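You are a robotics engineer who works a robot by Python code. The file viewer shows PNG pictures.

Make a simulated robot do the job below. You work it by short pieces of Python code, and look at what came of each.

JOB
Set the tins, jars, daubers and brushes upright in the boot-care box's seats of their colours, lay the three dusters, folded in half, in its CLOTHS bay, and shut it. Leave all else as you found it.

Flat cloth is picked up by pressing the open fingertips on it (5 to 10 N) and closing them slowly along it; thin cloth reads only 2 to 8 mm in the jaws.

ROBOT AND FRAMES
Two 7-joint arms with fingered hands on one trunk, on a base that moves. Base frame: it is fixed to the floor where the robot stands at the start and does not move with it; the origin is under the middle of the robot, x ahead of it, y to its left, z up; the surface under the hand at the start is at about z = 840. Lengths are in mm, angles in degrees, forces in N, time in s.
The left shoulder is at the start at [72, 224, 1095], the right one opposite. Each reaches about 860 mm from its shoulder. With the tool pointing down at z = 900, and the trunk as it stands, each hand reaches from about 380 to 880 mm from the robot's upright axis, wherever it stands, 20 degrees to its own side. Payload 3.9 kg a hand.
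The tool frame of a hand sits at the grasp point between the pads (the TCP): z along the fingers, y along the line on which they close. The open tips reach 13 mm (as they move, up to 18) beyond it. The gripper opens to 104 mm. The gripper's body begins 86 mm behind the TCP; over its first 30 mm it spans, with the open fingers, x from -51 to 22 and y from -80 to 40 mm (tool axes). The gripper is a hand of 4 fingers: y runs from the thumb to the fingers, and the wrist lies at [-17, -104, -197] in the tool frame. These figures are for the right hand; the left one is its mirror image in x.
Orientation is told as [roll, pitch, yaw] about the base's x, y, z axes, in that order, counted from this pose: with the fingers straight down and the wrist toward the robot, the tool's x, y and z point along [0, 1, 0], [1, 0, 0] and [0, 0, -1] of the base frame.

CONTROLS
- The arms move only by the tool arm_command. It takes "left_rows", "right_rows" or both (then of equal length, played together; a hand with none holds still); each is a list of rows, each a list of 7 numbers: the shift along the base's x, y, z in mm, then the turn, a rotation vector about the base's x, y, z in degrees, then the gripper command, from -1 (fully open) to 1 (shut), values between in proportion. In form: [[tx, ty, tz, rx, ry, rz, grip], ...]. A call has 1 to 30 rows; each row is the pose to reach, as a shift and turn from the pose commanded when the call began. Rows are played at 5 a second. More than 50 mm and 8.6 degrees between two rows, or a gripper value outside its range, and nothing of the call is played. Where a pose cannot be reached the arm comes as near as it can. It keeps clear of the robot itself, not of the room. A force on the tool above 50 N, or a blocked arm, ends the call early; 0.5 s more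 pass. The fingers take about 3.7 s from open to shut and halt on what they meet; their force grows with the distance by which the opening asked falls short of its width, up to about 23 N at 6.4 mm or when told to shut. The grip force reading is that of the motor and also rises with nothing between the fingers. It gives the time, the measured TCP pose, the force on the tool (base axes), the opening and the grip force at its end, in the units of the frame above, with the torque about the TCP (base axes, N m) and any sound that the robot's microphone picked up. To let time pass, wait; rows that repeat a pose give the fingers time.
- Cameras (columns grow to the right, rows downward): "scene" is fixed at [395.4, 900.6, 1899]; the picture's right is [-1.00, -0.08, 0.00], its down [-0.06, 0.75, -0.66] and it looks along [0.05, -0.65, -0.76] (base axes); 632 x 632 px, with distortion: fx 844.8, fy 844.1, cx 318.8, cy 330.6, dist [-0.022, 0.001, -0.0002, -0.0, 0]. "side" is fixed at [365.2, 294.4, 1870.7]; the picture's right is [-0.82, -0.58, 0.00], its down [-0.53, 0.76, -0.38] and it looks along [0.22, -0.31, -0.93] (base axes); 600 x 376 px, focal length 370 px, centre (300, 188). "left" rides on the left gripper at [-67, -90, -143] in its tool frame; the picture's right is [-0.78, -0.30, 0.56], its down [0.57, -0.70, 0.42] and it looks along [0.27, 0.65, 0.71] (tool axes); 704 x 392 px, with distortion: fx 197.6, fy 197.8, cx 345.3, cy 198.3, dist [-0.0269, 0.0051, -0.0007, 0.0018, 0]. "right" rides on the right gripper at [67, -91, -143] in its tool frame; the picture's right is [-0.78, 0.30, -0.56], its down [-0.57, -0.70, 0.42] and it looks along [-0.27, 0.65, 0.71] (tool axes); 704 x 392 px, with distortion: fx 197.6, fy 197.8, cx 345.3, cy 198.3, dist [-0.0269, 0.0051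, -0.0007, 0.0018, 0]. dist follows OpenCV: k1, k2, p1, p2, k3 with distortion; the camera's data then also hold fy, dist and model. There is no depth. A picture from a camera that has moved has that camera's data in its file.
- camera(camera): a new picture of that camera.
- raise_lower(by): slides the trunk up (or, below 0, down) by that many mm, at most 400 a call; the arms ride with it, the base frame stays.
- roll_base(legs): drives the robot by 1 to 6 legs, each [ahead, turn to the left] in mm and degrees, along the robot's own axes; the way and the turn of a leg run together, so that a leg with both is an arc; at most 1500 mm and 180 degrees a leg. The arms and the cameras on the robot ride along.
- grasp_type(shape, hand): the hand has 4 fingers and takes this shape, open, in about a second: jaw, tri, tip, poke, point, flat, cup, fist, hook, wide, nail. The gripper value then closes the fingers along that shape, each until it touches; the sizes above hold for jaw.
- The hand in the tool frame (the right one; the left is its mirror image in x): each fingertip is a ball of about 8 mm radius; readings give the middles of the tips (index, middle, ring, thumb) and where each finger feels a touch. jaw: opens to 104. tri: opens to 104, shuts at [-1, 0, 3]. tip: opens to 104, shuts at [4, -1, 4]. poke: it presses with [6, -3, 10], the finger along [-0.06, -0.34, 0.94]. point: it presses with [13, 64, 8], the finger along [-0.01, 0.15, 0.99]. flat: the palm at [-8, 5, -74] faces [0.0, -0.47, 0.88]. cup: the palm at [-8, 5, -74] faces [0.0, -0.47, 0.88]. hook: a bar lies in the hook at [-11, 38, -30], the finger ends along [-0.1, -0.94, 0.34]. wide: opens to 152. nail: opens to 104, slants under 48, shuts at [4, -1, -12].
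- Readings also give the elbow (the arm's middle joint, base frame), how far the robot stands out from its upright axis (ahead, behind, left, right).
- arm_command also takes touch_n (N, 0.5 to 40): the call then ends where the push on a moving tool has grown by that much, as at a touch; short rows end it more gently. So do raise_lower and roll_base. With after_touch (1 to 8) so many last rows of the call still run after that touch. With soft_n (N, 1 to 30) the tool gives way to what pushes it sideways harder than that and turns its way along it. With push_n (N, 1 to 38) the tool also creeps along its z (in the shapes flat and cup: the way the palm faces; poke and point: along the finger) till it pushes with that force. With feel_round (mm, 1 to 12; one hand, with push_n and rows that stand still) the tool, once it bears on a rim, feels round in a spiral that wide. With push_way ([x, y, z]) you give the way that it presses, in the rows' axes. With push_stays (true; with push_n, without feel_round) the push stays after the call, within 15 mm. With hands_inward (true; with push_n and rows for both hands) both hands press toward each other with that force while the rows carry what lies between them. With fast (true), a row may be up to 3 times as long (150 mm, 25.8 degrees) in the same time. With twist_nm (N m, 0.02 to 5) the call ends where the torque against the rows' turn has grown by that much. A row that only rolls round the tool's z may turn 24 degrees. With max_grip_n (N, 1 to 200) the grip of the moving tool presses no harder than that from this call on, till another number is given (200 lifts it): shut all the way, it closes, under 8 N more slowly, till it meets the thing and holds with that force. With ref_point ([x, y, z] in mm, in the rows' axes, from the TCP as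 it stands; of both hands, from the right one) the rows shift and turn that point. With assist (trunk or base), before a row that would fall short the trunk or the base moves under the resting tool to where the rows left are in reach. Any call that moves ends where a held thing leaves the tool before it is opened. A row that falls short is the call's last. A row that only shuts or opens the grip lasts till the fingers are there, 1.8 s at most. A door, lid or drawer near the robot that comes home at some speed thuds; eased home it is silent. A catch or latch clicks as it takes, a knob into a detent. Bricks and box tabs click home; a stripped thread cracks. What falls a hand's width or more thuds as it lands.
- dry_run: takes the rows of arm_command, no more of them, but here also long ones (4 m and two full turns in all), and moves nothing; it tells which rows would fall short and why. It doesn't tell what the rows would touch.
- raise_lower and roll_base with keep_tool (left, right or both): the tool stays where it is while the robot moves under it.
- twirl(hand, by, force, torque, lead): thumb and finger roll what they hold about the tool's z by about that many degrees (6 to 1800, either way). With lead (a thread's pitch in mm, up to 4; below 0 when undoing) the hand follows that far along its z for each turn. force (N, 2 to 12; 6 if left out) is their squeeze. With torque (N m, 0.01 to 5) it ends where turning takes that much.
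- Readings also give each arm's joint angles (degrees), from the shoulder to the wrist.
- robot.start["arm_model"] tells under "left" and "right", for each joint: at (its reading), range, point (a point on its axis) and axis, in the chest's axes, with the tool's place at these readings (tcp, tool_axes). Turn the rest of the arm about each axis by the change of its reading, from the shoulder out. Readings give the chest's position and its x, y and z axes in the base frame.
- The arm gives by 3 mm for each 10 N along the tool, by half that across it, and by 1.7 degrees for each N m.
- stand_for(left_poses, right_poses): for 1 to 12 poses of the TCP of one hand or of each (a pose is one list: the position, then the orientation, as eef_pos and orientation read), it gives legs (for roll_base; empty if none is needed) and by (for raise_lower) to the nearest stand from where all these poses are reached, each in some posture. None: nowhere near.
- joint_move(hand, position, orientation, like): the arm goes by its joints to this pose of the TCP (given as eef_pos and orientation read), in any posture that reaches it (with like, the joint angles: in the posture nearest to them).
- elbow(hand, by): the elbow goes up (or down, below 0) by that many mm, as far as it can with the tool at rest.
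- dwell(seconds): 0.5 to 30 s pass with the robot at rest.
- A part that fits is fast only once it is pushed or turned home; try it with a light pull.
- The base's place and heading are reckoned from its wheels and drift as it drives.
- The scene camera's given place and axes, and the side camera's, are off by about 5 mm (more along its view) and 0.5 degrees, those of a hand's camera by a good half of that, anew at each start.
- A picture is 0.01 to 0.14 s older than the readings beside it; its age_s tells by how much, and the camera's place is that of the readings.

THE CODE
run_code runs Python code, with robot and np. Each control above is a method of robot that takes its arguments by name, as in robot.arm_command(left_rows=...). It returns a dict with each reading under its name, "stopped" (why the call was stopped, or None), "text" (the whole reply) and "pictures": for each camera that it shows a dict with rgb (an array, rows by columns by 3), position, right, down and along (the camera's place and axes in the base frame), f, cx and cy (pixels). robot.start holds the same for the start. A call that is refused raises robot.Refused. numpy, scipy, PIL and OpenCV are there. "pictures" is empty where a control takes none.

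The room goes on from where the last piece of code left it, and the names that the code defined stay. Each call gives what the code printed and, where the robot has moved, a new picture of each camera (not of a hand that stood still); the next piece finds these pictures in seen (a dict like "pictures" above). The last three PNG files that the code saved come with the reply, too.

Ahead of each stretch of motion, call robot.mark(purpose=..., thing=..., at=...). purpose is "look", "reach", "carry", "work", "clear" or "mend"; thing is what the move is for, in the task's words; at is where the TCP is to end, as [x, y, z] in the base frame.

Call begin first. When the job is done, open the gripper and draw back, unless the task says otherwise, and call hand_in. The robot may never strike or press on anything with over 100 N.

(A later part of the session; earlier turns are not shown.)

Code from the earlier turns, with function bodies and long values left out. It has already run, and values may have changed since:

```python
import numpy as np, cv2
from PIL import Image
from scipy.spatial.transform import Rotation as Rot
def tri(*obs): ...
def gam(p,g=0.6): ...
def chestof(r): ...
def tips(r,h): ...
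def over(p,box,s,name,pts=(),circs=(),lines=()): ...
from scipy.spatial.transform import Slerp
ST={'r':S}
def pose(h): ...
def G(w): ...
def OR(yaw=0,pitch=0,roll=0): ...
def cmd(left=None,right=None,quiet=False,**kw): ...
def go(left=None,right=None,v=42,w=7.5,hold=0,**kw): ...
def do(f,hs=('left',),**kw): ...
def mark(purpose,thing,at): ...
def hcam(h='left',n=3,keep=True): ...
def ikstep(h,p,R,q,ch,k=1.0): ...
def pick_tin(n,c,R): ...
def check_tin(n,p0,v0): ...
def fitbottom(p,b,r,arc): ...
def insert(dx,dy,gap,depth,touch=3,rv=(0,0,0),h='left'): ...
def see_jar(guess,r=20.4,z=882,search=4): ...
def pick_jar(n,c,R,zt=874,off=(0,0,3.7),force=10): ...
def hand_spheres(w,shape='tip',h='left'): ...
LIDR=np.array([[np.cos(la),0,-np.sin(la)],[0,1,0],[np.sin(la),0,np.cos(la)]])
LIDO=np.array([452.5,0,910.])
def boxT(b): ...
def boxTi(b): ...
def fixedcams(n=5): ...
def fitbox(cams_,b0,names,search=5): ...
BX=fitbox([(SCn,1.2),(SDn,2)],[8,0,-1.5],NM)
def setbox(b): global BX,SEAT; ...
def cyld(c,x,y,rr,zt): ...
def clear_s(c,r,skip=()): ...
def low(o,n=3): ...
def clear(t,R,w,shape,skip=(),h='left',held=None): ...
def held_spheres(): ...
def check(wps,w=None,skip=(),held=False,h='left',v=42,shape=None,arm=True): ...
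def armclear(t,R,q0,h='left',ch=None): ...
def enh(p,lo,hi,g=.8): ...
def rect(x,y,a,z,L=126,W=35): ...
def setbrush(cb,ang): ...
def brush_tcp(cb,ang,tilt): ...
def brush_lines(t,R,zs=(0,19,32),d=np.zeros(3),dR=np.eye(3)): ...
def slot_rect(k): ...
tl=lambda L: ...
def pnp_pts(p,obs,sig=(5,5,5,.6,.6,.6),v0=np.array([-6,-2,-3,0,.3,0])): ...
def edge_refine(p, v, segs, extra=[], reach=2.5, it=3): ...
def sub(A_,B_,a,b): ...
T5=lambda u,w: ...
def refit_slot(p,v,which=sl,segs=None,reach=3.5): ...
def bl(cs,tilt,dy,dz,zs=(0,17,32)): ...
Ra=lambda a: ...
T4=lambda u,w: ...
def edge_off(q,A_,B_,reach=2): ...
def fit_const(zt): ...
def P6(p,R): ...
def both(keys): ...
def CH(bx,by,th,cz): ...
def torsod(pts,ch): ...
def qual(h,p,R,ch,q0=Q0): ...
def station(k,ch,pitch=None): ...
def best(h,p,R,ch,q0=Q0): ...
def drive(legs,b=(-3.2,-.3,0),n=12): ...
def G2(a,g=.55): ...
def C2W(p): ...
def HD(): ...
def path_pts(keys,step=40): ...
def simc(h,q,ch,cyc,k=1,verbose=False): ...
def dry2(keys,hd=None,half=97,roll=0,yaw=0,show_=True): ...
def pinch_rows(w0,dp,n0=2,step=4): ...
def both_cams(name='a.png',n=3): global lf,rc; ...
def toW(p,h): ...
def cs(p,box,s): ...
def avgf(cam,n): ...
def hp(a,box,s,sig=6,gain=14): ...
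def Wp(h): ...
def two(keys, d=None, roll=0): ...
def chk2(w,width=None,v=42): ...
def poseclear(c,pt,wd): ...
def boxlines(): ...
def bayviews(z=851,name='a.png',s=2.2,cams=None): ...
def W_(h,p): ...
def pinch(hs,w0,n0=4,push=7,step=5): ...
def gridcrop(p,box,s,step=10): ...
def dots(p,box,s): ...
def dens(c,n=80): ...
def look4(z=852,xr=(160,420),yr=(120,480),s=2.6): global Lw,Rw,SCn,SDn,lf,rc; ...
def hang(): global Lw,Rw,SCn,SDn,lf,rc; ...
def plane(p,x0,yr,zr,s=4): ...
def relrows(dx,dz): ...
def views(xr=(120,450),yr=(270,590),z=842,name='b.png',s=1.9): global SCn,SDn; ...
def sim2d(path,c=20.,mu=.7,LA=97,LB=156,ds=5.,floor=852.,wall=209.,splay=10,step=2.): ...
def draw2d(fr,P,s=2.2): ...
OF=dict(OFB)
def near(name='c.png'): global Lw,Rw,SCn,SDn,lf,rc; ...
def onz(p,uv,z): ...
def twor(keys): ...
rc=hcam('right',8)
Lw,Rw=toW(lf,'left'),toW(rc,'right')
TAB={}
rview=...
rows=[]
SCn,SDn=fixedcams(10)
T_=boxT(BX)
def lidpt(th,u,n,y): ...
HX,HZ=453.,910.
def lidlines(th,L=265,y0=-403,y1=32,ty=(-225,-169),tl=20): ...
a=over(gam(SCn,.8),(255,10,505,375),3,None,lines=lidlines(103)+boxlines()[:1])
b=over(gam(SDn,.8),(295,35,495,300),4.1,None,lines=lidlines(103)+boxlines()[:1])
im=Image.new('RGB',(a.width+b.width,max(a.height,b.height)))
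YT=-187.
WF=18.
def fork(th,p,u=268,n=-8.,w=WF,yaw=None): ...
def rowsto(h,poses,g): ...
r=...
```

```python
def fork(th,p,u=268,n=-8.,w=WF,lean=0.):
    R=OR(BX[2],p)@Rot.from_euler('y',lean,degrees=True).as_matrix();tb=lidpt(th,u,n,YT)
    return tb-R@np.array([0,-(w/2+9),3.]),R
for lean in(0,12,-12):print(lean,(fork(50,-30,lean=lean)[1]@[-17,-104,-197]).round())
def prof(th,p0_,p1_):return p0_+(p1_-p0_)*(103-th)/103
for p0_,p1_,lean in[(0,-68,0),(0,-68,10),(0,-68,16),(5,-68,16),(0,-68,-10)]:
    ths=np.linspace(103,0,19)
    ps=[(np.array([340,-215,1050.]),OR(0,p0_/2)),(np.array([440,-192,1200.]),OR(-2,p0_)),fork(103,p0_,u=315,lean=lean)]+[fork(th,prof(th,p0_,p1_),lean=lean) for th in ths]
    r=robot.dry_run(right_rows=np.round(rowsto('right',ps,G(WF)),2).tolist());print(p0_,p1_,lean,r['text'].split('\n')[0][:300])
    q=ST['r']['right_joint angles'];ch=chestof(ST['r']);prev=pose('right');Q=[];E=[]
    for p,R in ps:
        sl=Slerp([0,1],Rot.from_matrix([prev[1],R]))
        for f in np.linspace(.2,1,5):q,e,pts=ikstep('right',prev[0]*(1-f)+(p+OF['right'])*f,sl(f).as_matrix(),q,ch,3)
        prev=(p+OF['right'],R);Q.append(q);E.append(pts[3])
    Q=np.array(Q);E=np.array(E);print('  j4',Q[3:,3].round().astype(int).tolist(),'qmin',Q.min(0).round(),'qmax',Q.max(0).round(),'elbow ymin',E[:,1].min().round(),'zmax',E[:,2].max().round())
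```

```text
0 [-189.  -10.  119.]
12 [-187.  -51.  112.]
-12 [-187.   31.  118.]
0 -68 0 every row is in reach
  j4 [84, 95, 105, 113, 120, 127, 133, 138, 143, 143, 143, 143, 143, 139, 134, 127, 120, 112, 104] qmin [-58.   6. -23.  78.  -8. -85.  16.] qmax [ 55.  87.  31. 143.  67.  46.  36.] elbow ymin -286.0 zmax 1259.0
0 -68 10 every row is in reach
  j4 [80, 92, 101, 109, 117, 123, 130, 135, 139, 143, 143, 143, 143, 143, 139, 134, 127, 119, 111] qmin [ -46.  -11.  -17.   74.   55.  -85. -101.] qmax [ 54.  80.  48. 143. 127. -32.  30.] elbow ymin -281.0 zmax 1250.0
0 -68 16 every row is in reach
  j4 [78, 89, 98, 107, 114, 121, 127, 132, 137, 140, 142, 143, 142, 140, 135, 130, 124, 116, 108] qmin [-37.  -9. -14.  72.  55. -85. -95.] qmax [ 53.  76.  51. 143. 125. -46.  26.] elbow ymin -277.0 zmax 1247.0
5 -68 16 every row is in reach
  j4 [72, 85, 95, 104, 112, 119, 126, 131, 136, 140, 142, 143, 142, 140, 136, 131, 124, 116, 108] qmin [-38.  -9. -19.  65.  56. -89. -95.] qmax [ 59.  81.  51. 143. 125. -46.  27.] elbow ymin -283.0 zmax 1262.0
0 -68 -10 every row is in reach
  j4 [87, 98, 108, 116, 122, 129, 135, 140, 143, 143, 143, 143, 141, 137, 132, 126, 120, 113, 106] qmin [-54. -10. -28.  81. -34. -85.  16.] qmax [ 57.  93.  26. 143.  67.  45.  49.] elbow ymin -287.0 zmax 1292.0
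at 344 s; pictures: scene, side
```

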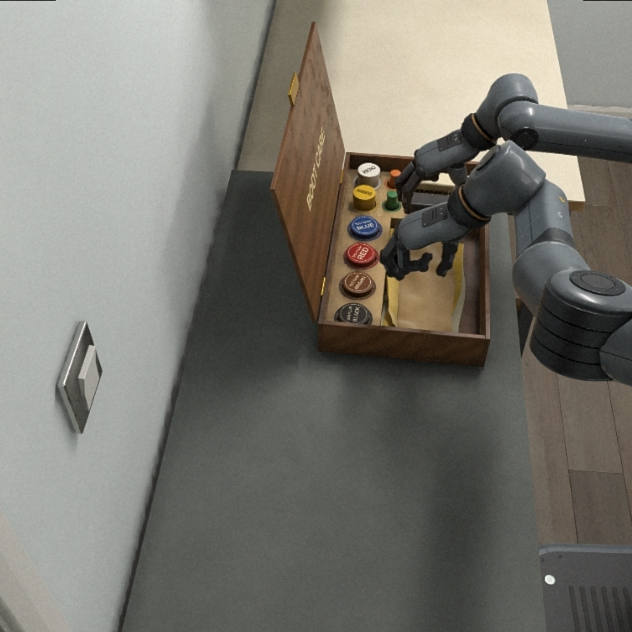

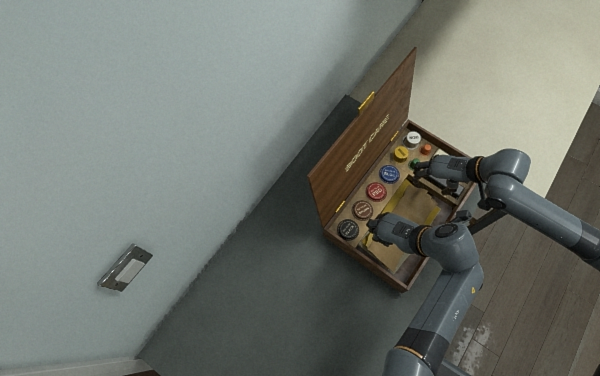

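```python
import copy
for up,lean in[(120,8),(160,0),(160,8),(160,12)]:
    r2=dict(ST['r']);r2['chest position']=list(np.array(r2['chest position'])+[0,0,up]);ch=chestof(r2)
    ths=np.linspace(103,0,19)
    ps=[(np.array([350,-215,1140.]),OR(0,0)),(np.array([440,-192,1215.]),OR(-2,0)),fork(103,0,u=315,lean=lean)]+[fork(th,prof(th,0,-68),lean=lean) for th in ths]
    q=ST['r']['right_joint angles'];prev=(pose('right')[0]+[0,0,up],pose('right')[1]);Q=[];E=[];ee=[]
    for p,R in ps:
        sl=Slerp([0,1],Rot.from_matrix([prev[1],R]))
        for f in np.linspace(.2,1,5):q,e,pts=ikstep('right',prev[0]*(1-f)+(p+OF['right'])*f,sl(f).as_matrix(),q,ch,3)
        prev=(p+OF['right'],R);Q.append(q);E.append(pts[3]);ee.append(np.max(np.abs(e)))
    Q=np.array(Q);E=np.array(E);print(up,lean,'j4',Q[3:,3].round().astype(int).tolist(),'qmin',Q.min(0).round(),'qmax',Q.max(0).round(),'elbow ymin',E[:,1].min().round(),'zmax',E[:,2].max().round(),round(max(ee),2))
# last look at the contents while the lid is open
lf=hcam('left',6);Image.fromarray(gam(lf,.75)['rgb']).crop((300,0,704,392)).resize((1212,1176),Image.BICUBIC).save('a.png')
```

```text
120 8 j4 [82, 92, 102, 109, 116, 122, 126, 130, 133, 134, 134, 132, 128, 123, 116, 108, 100, 90, 78] qmin [-54.  34. -22.  78.  34. -78.  -5.] qmax [ 39.  63.  19. 134.  59.  69.  26.] elbow ymin -255.0 zmax 1300.0 0.0
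160 0 j4 [83, 93, 102, 110, 116, 121, 125, 128, 129, 129, 127, 124, 119, 113, 106, 98, 89, 78, 64] qmin [-47.  16. -15.  64.   8. -76.   7.] qmax [ 36.  59.  13. 129.  49.  68.  29.] elbow ymin -244.0 zmax 1318.0 0.0
160 8 j4 [80, 91, 100, 107, 114, 119, 123, 127, 128, 129, 128, 125, 121, 115, 108, 99, 90, 78, 64] qmin [-50.  34. -27.  64.  34. -76.  -3.] qmax [ 35.  58.  15. 129.  56.  75.  22.] elbow ymin -239.0 zmax 1316.0 0.0
160 12 j4 [78, 89, 98, 106, 112, 118, 122, 125, 128, 128, 128, 125, 121, 115, 108, 100, 90, 78, 63] qmin [-53.  35. -40.  63.  46. -76. -20.] qmax [ 35.  60.  18. 128.  76.  80.  21.] elbow ymin -238.0 zmax 1349.0 0.0
at 344 s; pictures: a.png
```

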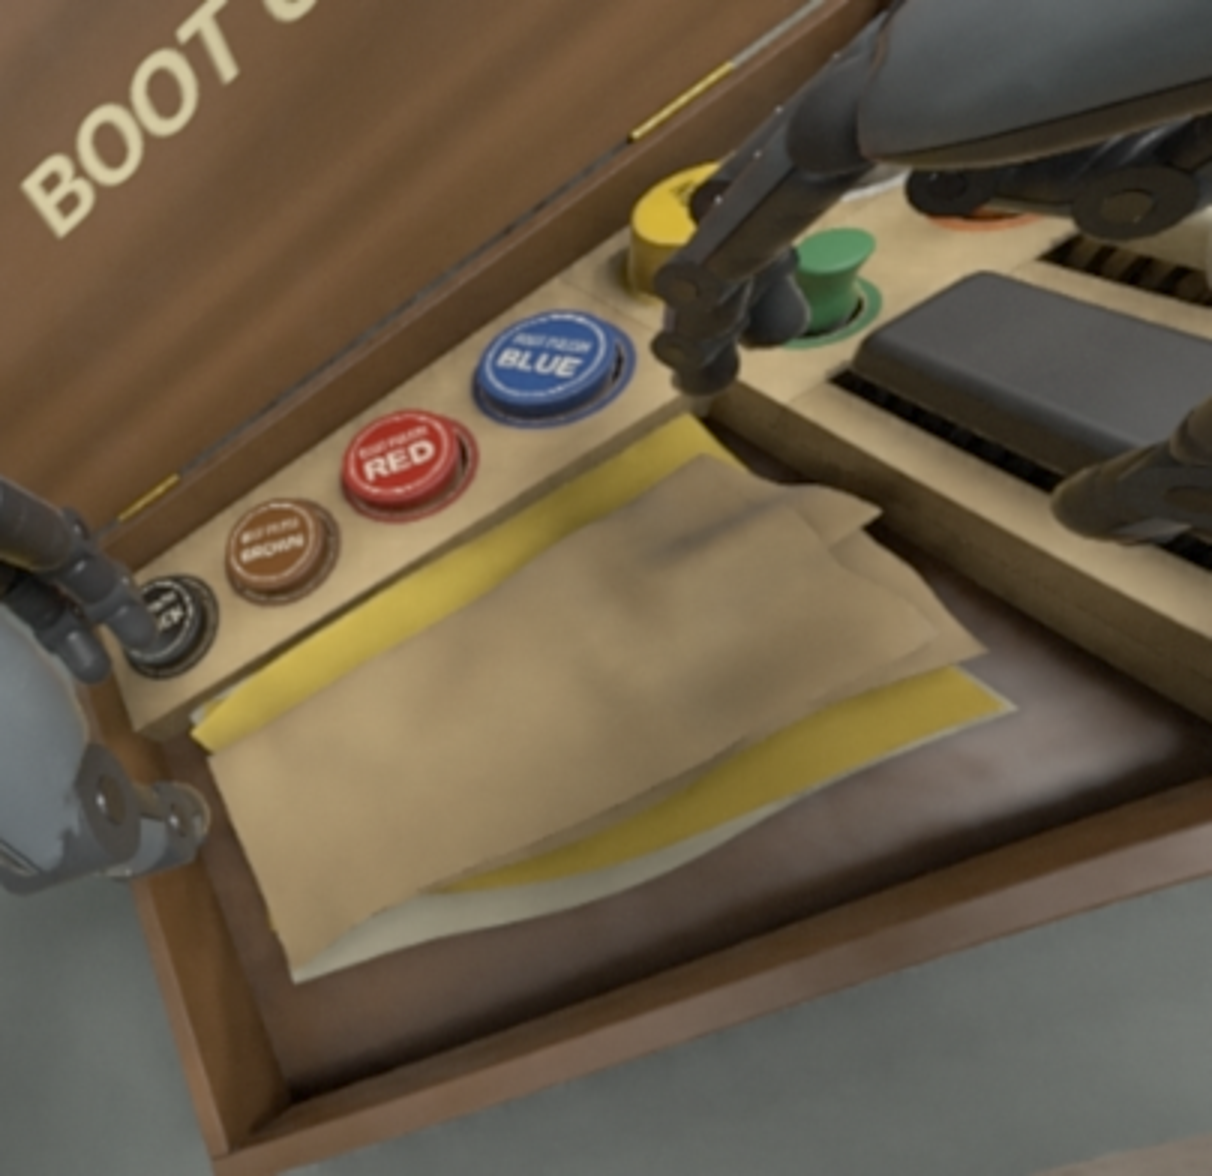

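```python
mark('clear','boot-care box',pose('right')[0]+[0,0,140])
r=do(robot.raise_lower,hs=('left','right'),by=140)
LEAN=4.
p1,R1=fork(103,0,u=322,lean=LEAN,w=36,n=-13)
wr=[(W_('right',[345,-218,1150]),OR(0,0),G(55),42),(W_('right',[430,-197,1228]),R1,G(42),42),(W_('right',p1),R1,G(36),30)]
wl=[(W_('left',[310,90,1125]),OR(-8,0),G(70),42),(W_('left',[290,250,1070]),OR(-25,-5),-1.,42)]
w={'left':wl,'right':wr};print(p1)
ok,m=chk2(w)
if ok and m>20:
    mark('reach','lid of the boot-care box',wr[-1][0]);r=go(**w)
    both_cams('a.png');SCn,SDn=fixedcams(5)
    tp=tips(ST['r'],'right')-OF['right'];print(tp)
    a=over(gam(SCn,.8),(245,0,365,140),7,None,pts=tp[[0,1,3]],lines=lidlines(103,ty=(-215,-157),tl=22));b=over(gam(SDn,.8),(325,50,415,145),10,None,pts=tp[[0,1,3]],lines=lidlines(103,ty=(-215,-157),tl=22))
    im=Image.new('RGB',(a.width+b.width,max(a.height,b.height)));im.paste(a,(0,0));im.paste(b,(a.width,0));im.save('b.png')
    over(gam(toW(rc,'right'),.7),(230,130,450,340),5.5,'c.png',pts=tp[[0,1,3]],lines=lidlines(103,ty=(-215,-157),tl=22))
```

```text
left t 346.0 pos [325.5, -28.3, 1126.6] ori [-0.1, 2.2, -0.3] F [0.0, 0.2, -0.3] T [-0.04, -0.03, -0.01] w 45.1 gf 0.0 elb [187.0, 329.1, 1414.1]
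right t 346.0 pos [293.8, -242.3, 1069.8] ori [0.1, -1.3, 4.3] F [0.1, -0.5, 0.9] T [0.07, 0.09, 0.04] w 65.3 gf 0.0 elb [-160.0, -213.0, 1227.9]
[ 548.6 -186.7 1229.7]
11 rows {'left': {'lid': (145.3, 0), 'leftw': (200.8, 2), 'front': (211.9, 3), 'table': (213.3, 10)}, 'right': {'lid': (43.7, 7), 'wall': (92.6, 10), 'front': (163.5, 0), 'gd': (171.9, 0)}} every row is in reach
left t 348.6 pos [294.8, 244.4, 1073.7] ori [0.0, -4.9, -24.8] F [-0.1, 0.2, 0.0] T [-0.03, -0.03, 0.0] w 100.4 gf 0.1 elb [155.1, 613.0, 1429.9]
right t 348.6 pos [547.3, -194.9, 1228.1] ori [4.1, 0.2, -2.1] F [-0.4, 0.0, 0.7] T [0.0, 0.02, -0.01] w 37.7 gf 0.1 elb [110.9, -199.1, 1308.2]
[[ 574.9 -179.  1227.8]
 [ 574.7 -199.2 1226.4]
 [ 540.4 -220.5 1282.4]
 [ 521.2 -185.8 1228.4]]
at 349 s; pictures: scene, right, left, side, a.png, b.png, c.png
```

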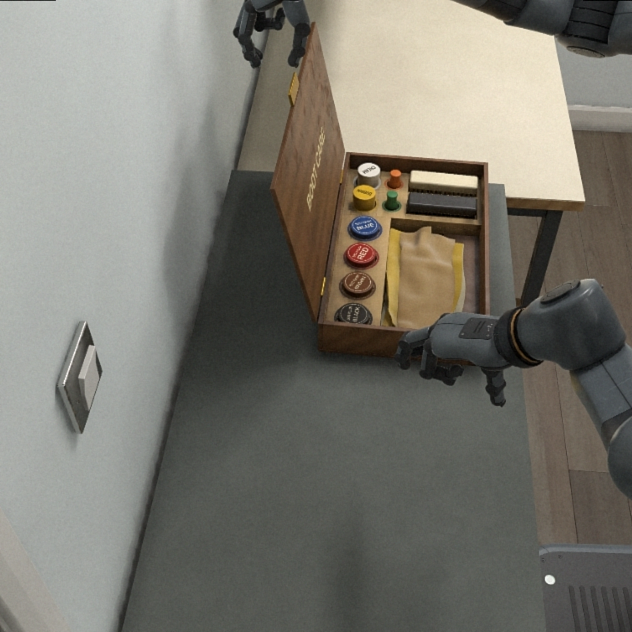

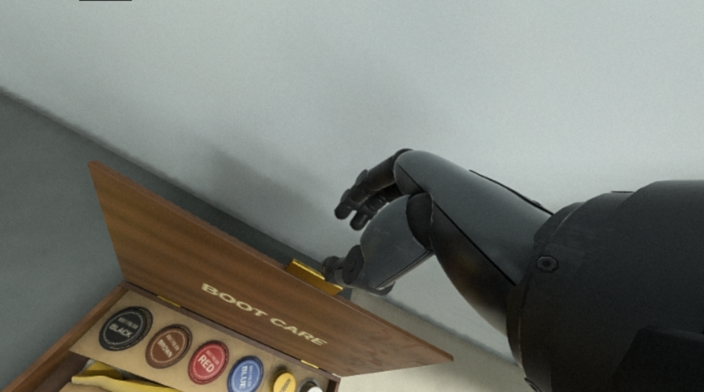

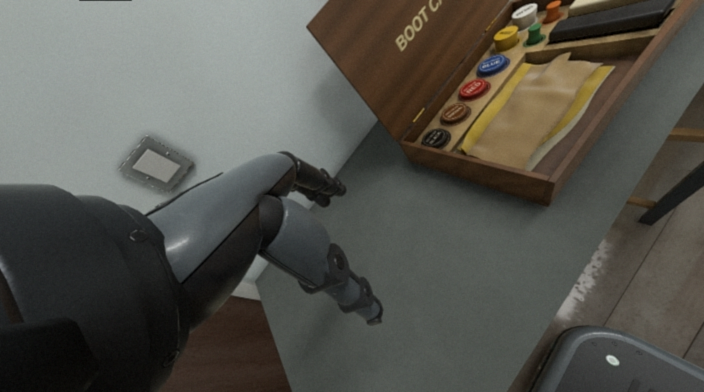

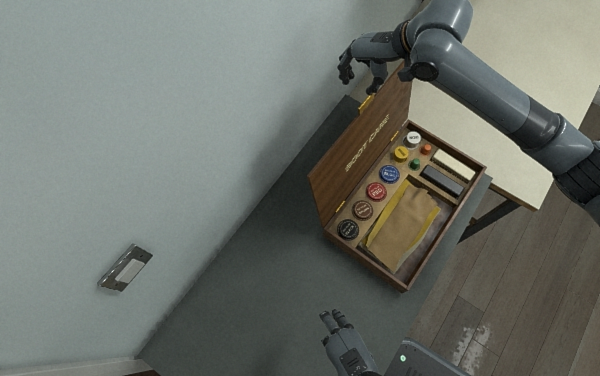

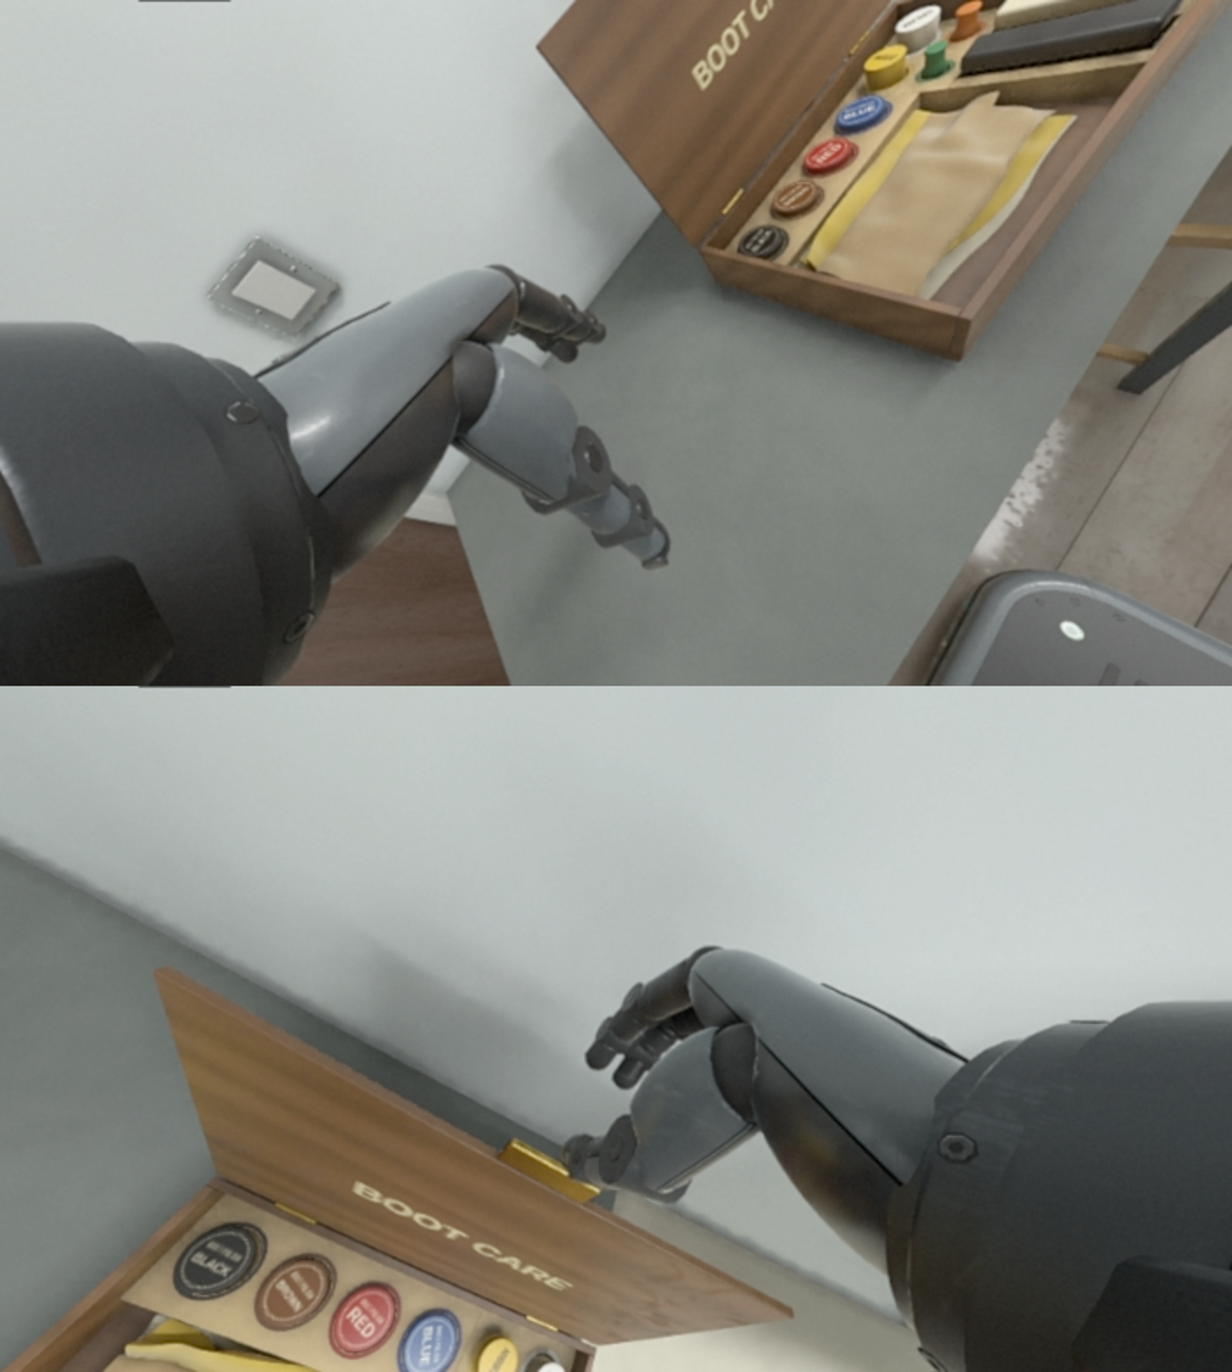

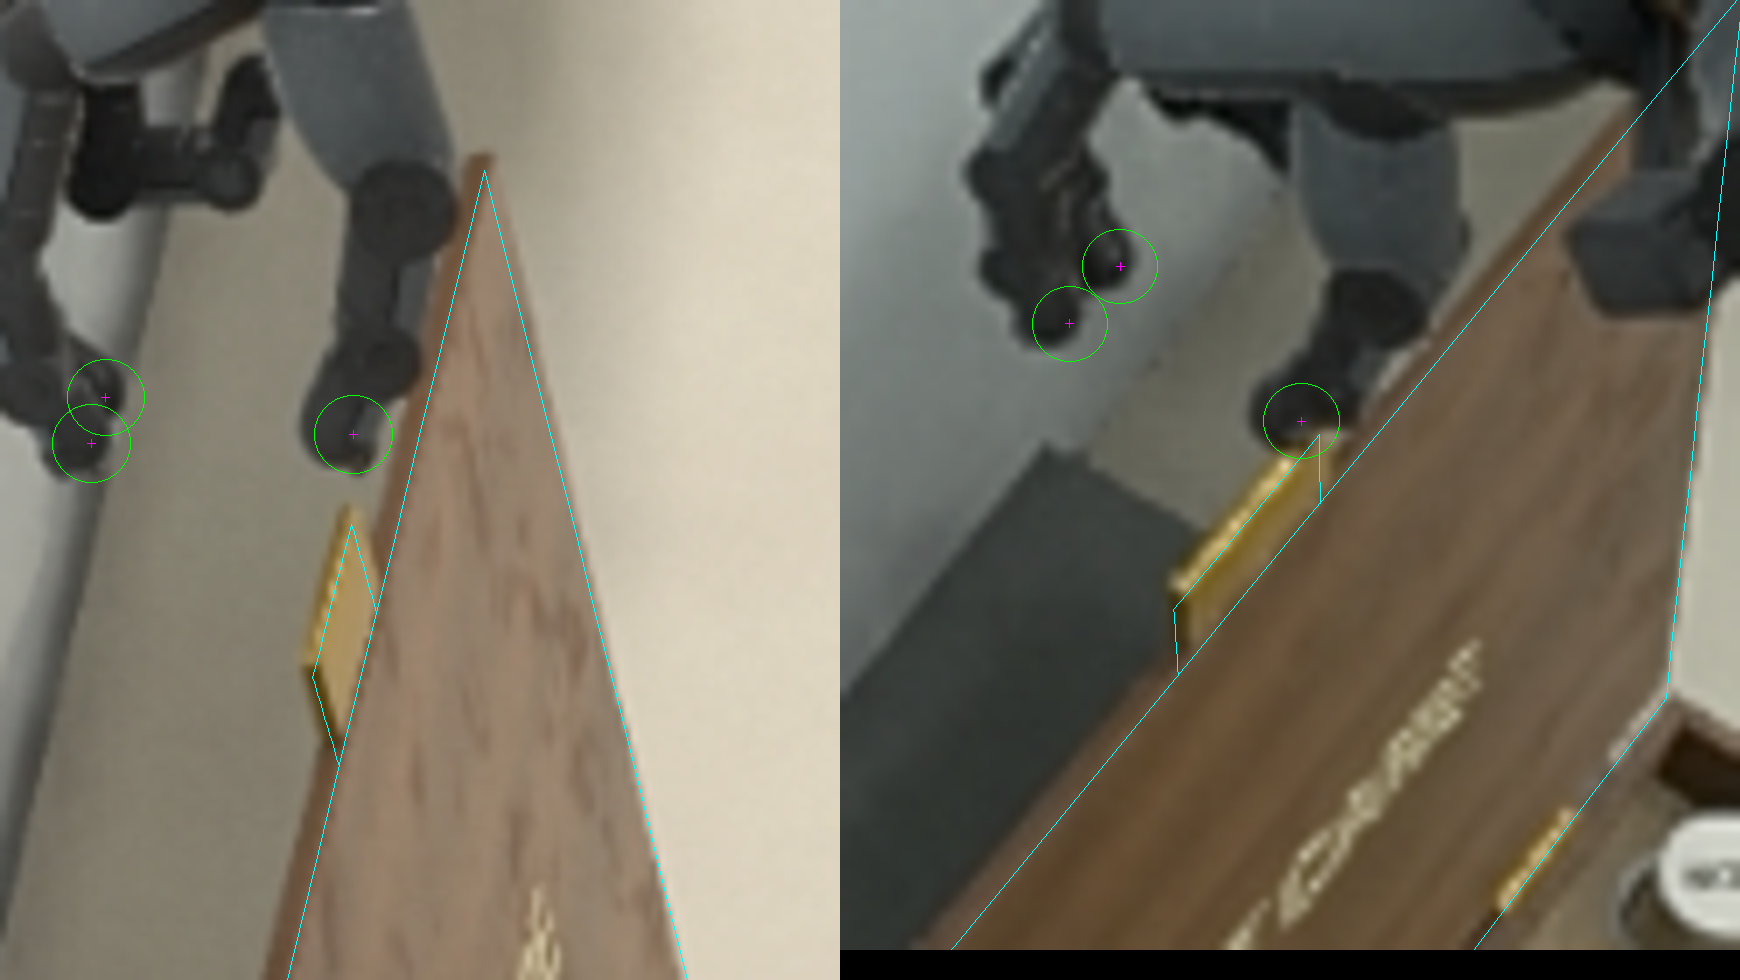

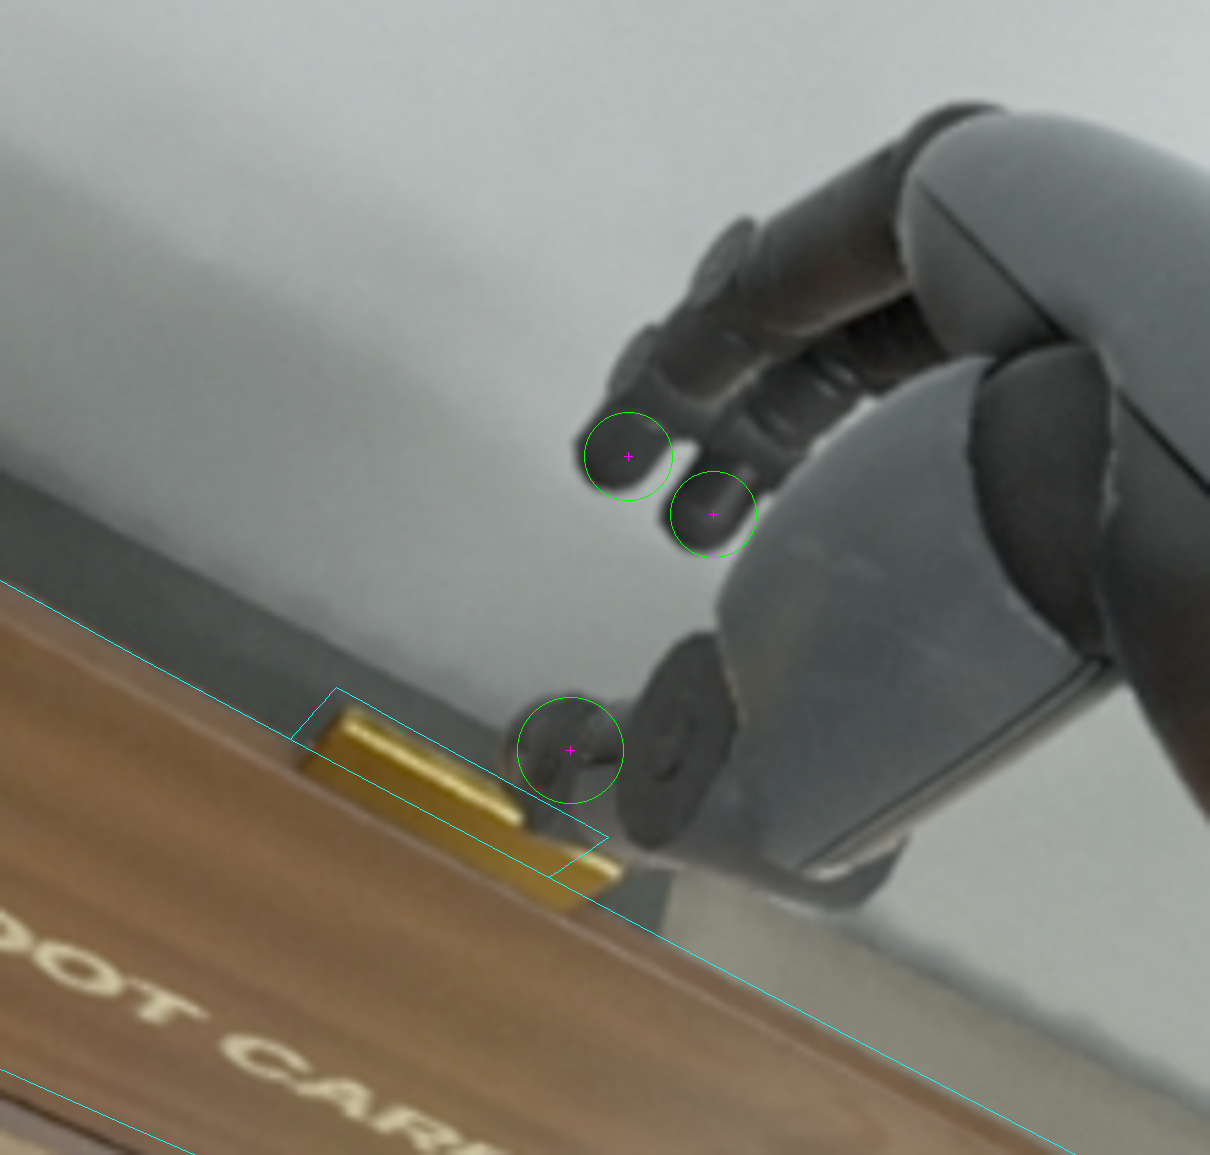

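```python
SCn,SDn=fixedcams(10)
print('thumb',tri((SCn,(293.1,60.9)),(SDn,(369.3,90.7))),tp[3]);print('index',tri((SCn,(255.6,63.1)),(SDn,(345.7,81.0))),tp[0])
Rw=toW(rc,'right')
for n,uv,sc in[('tl',(230+343/5.5-.5,130+722/5.5-.5),(290,94.5)),('tr',(230+618/5.5-.5,130+880/5.5-.5),(296.2,72)),('bl',(230+300/5.5-.5,130+770/5.5-.5),(293.7,104.8))]:
    print(n,tri((Rw,uv),(SCn,sc)),TAB[n][0])
a=gridcrop(gam(SCn,.8),(315,145,495,345),5.5);b_=gridcrop(gam(SDn,.8),(325,115,495,295),6)
im=Image.new('RGB',(a.width+b_.width,max(a.height,b_.height)));im.paste(a,(0,0));im.paste(b_,(a.width,0));im.resize((1900,int(im.height*1900/im.width))).save('a.png')
lf=hcam('left',8);gridcrop(gam(lf,.8),(440,30,640,190),7).save('b.png')
```

```text
thumb (array([ 524.1, -184.7, 1230.1]), [0.3, 0.3]) [ 521.2 -185.8 1228.4]
index (array([ 578.4, -178.4, 1228. ]), [0.7, 0.7]) [ 574.9 -179.  1227.8]
tl (array([ 524.9, -159.7, 1189.3]), [2.0, 2.0]) [ 527.2 -166.7 1185.3]
tr (array([ 521.5, -218.3, 1189.9]), [2.3, 2.3]) [ 523.8 -217.8 1191.3]
bl (array([ 519.6, -159.2, 1172.3]), [2.2, 2.2]) [ 521.6 -158.3 1173.7]
at 349 s; pictures: a.png, b.png
```

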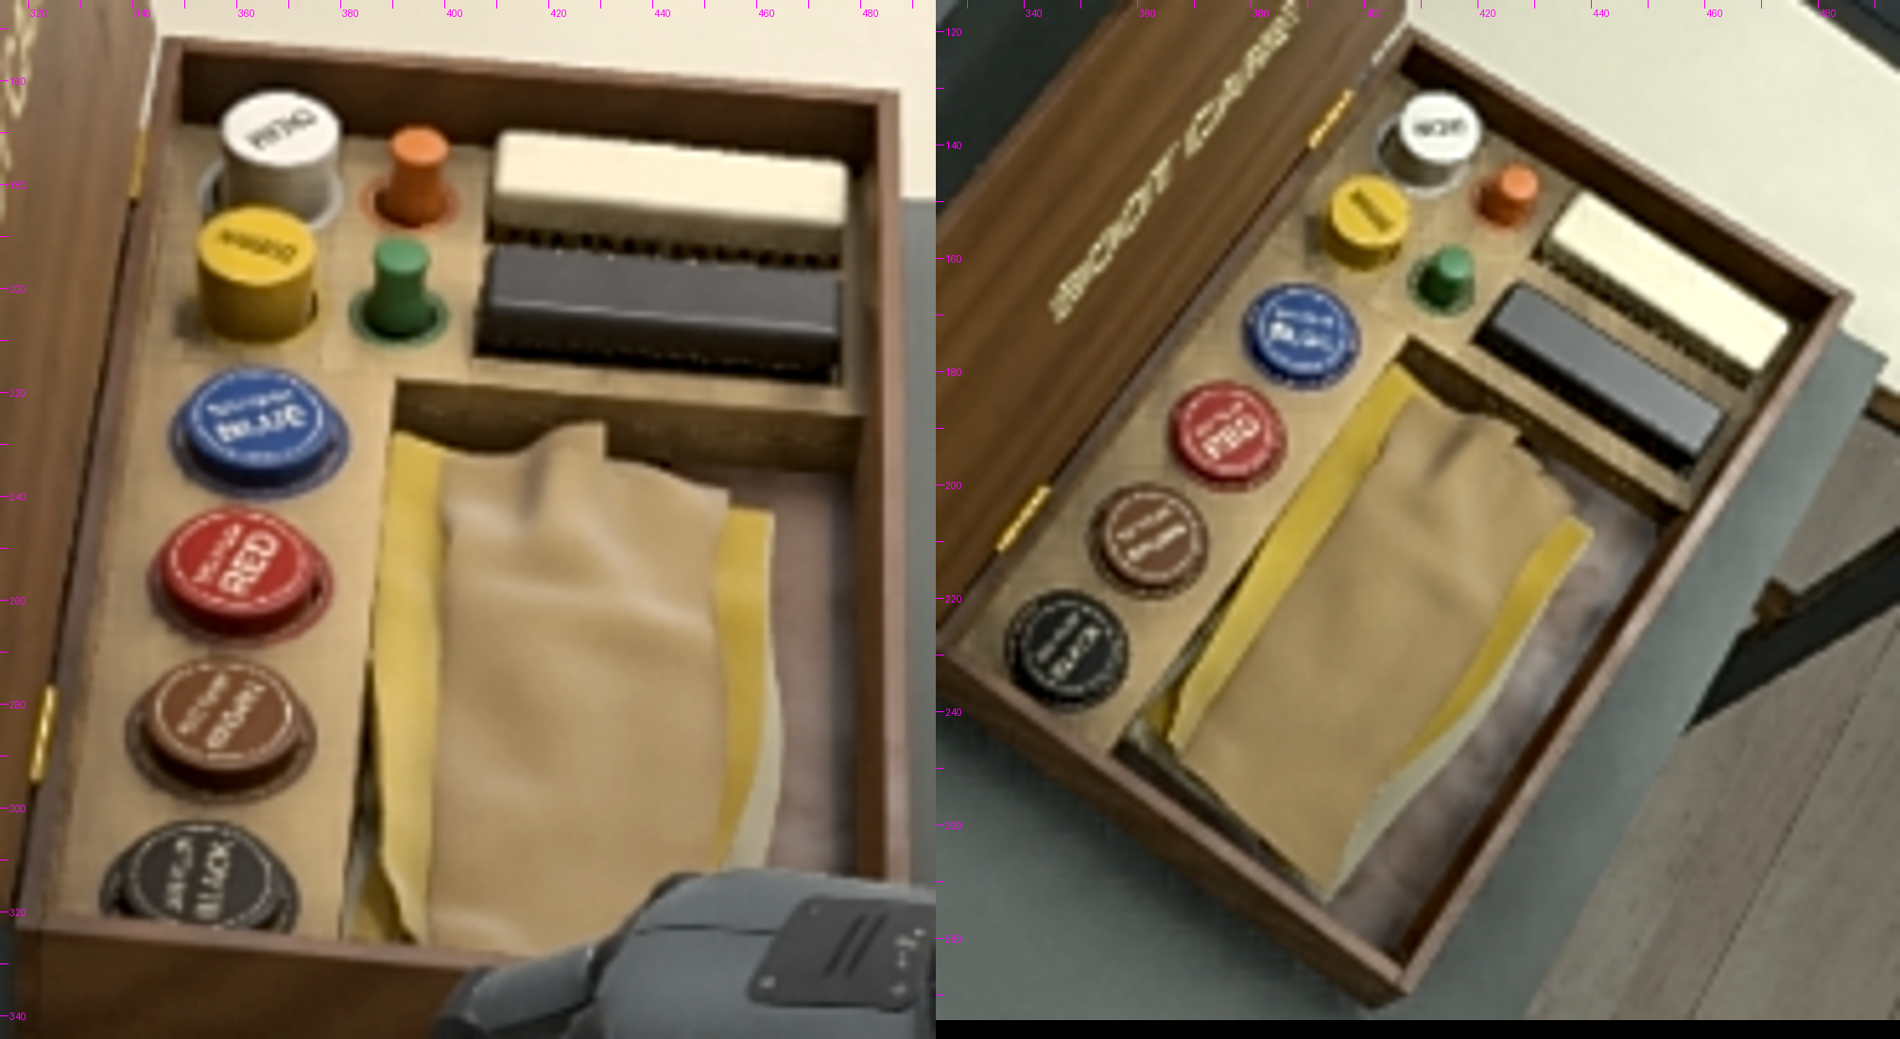

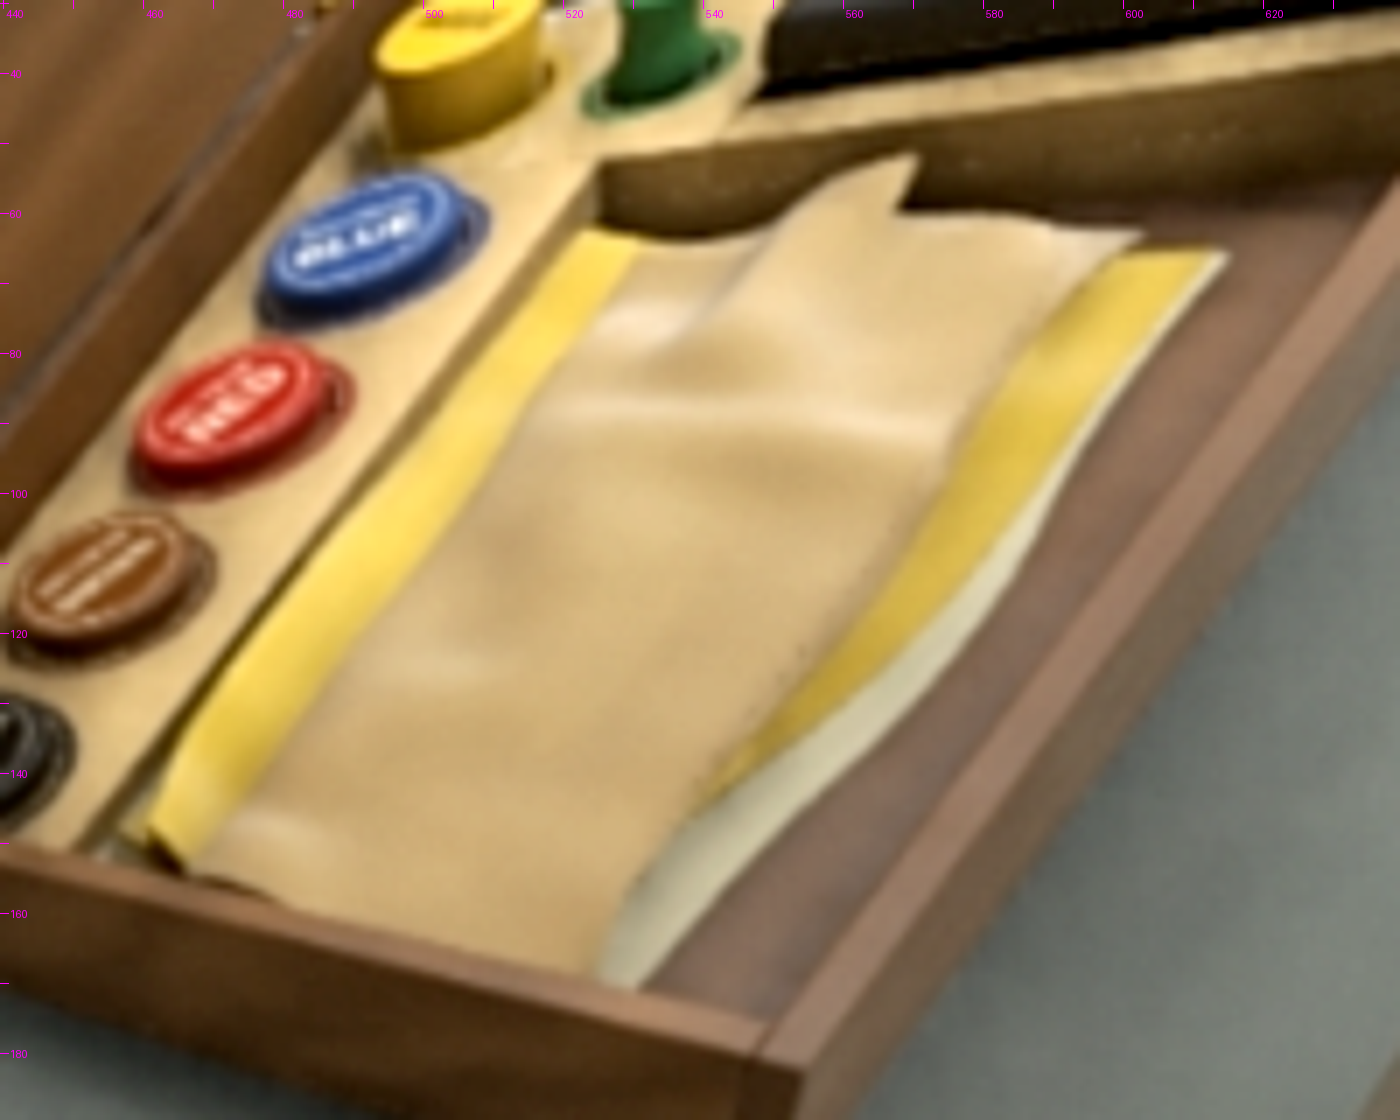

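```python
OF['right']=np.array([-4.,-9,-4]);OFF=OF['right']
def fk_(th,u=264,n=-11.,w=WF,v=None,p=None):
    P,R=fork(th,prof(min(th,103),0,-68) if p is None else p,u=u,n=n,w=w,lean=LEAN);return (W_('right',P),R,G(w))+((v,) if v else ())
wr=[fk_(103,u=295,n=-13,w=24,v=10),fk_(103,v=10)]
ok,m=check(wr,h='right',arm=False)
if ok and m>-3:
    mark('reach','lid of the boot-care box',wr[-1][0]);r=go(right=wr,max_grip_n=6)
    if not r['stopped'] and r['right_grip_width']>15 and abs(r['right_contact_force'][2])<3:
        wr=[fk_(th,n=-9,v=6) for th in(100,96,92,88,84)]
        mark('work','lid of the boot-care box',wr[-1][0]);r=go(right=wr,touch_n=4)
    def lidview(th):
        global SCn,SDn,rc,lf
        SCn,SDn=fixedcams(3);rc=hcam('right',3);tp=tips(ST['r'],'right')-OF['right'];L=lidlines(th,ty=(-215,-157),tl=22)+boxlines()[:1]
        a=over(gam(SCn,.8),(255,0,545,375),3,None,pts=tp[[0,1,3]],lines=L);b=over(gam(toW(rc,'right'),.7),(250,150,430,340),5.9,None,pts=tp[[0,1,3]],lines=L)
        im=Image.new('RGB',(a.width+b.width,max(a.height,b.height)));im.paste(a,(0,0));im.paste(b,(a.width,0));im.save('a.png')
    lidview(86)
```

```text
9 rows; hand {'lid': (2.9, 8), 'wall': (90.1, 0), 'back': (255.9, 8), 't2': (285.3, 8)} arm {} 
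right t 350.8 pos [524.0, -195.0, 1168.5] ori [4.0, 0.1, -2.1] F [0.1, -0.4, 0.8] T [0.05, 0.08, 0.03] w 18.7 gf 0.0 elb [78.0, -206.2, 1277.0]
right t 355.0 pos [438.1, -191.9, 1174.3] ori [4.1, -12.6, -2.3] F [0.3, -0.3, 0.9] T [0.05, 0.1, 0.04] w 19.6 gf 0.0 elb [-43.0, -228.9, 1237.0]
at 355 s; pictures: scene, right, side, a.png
```

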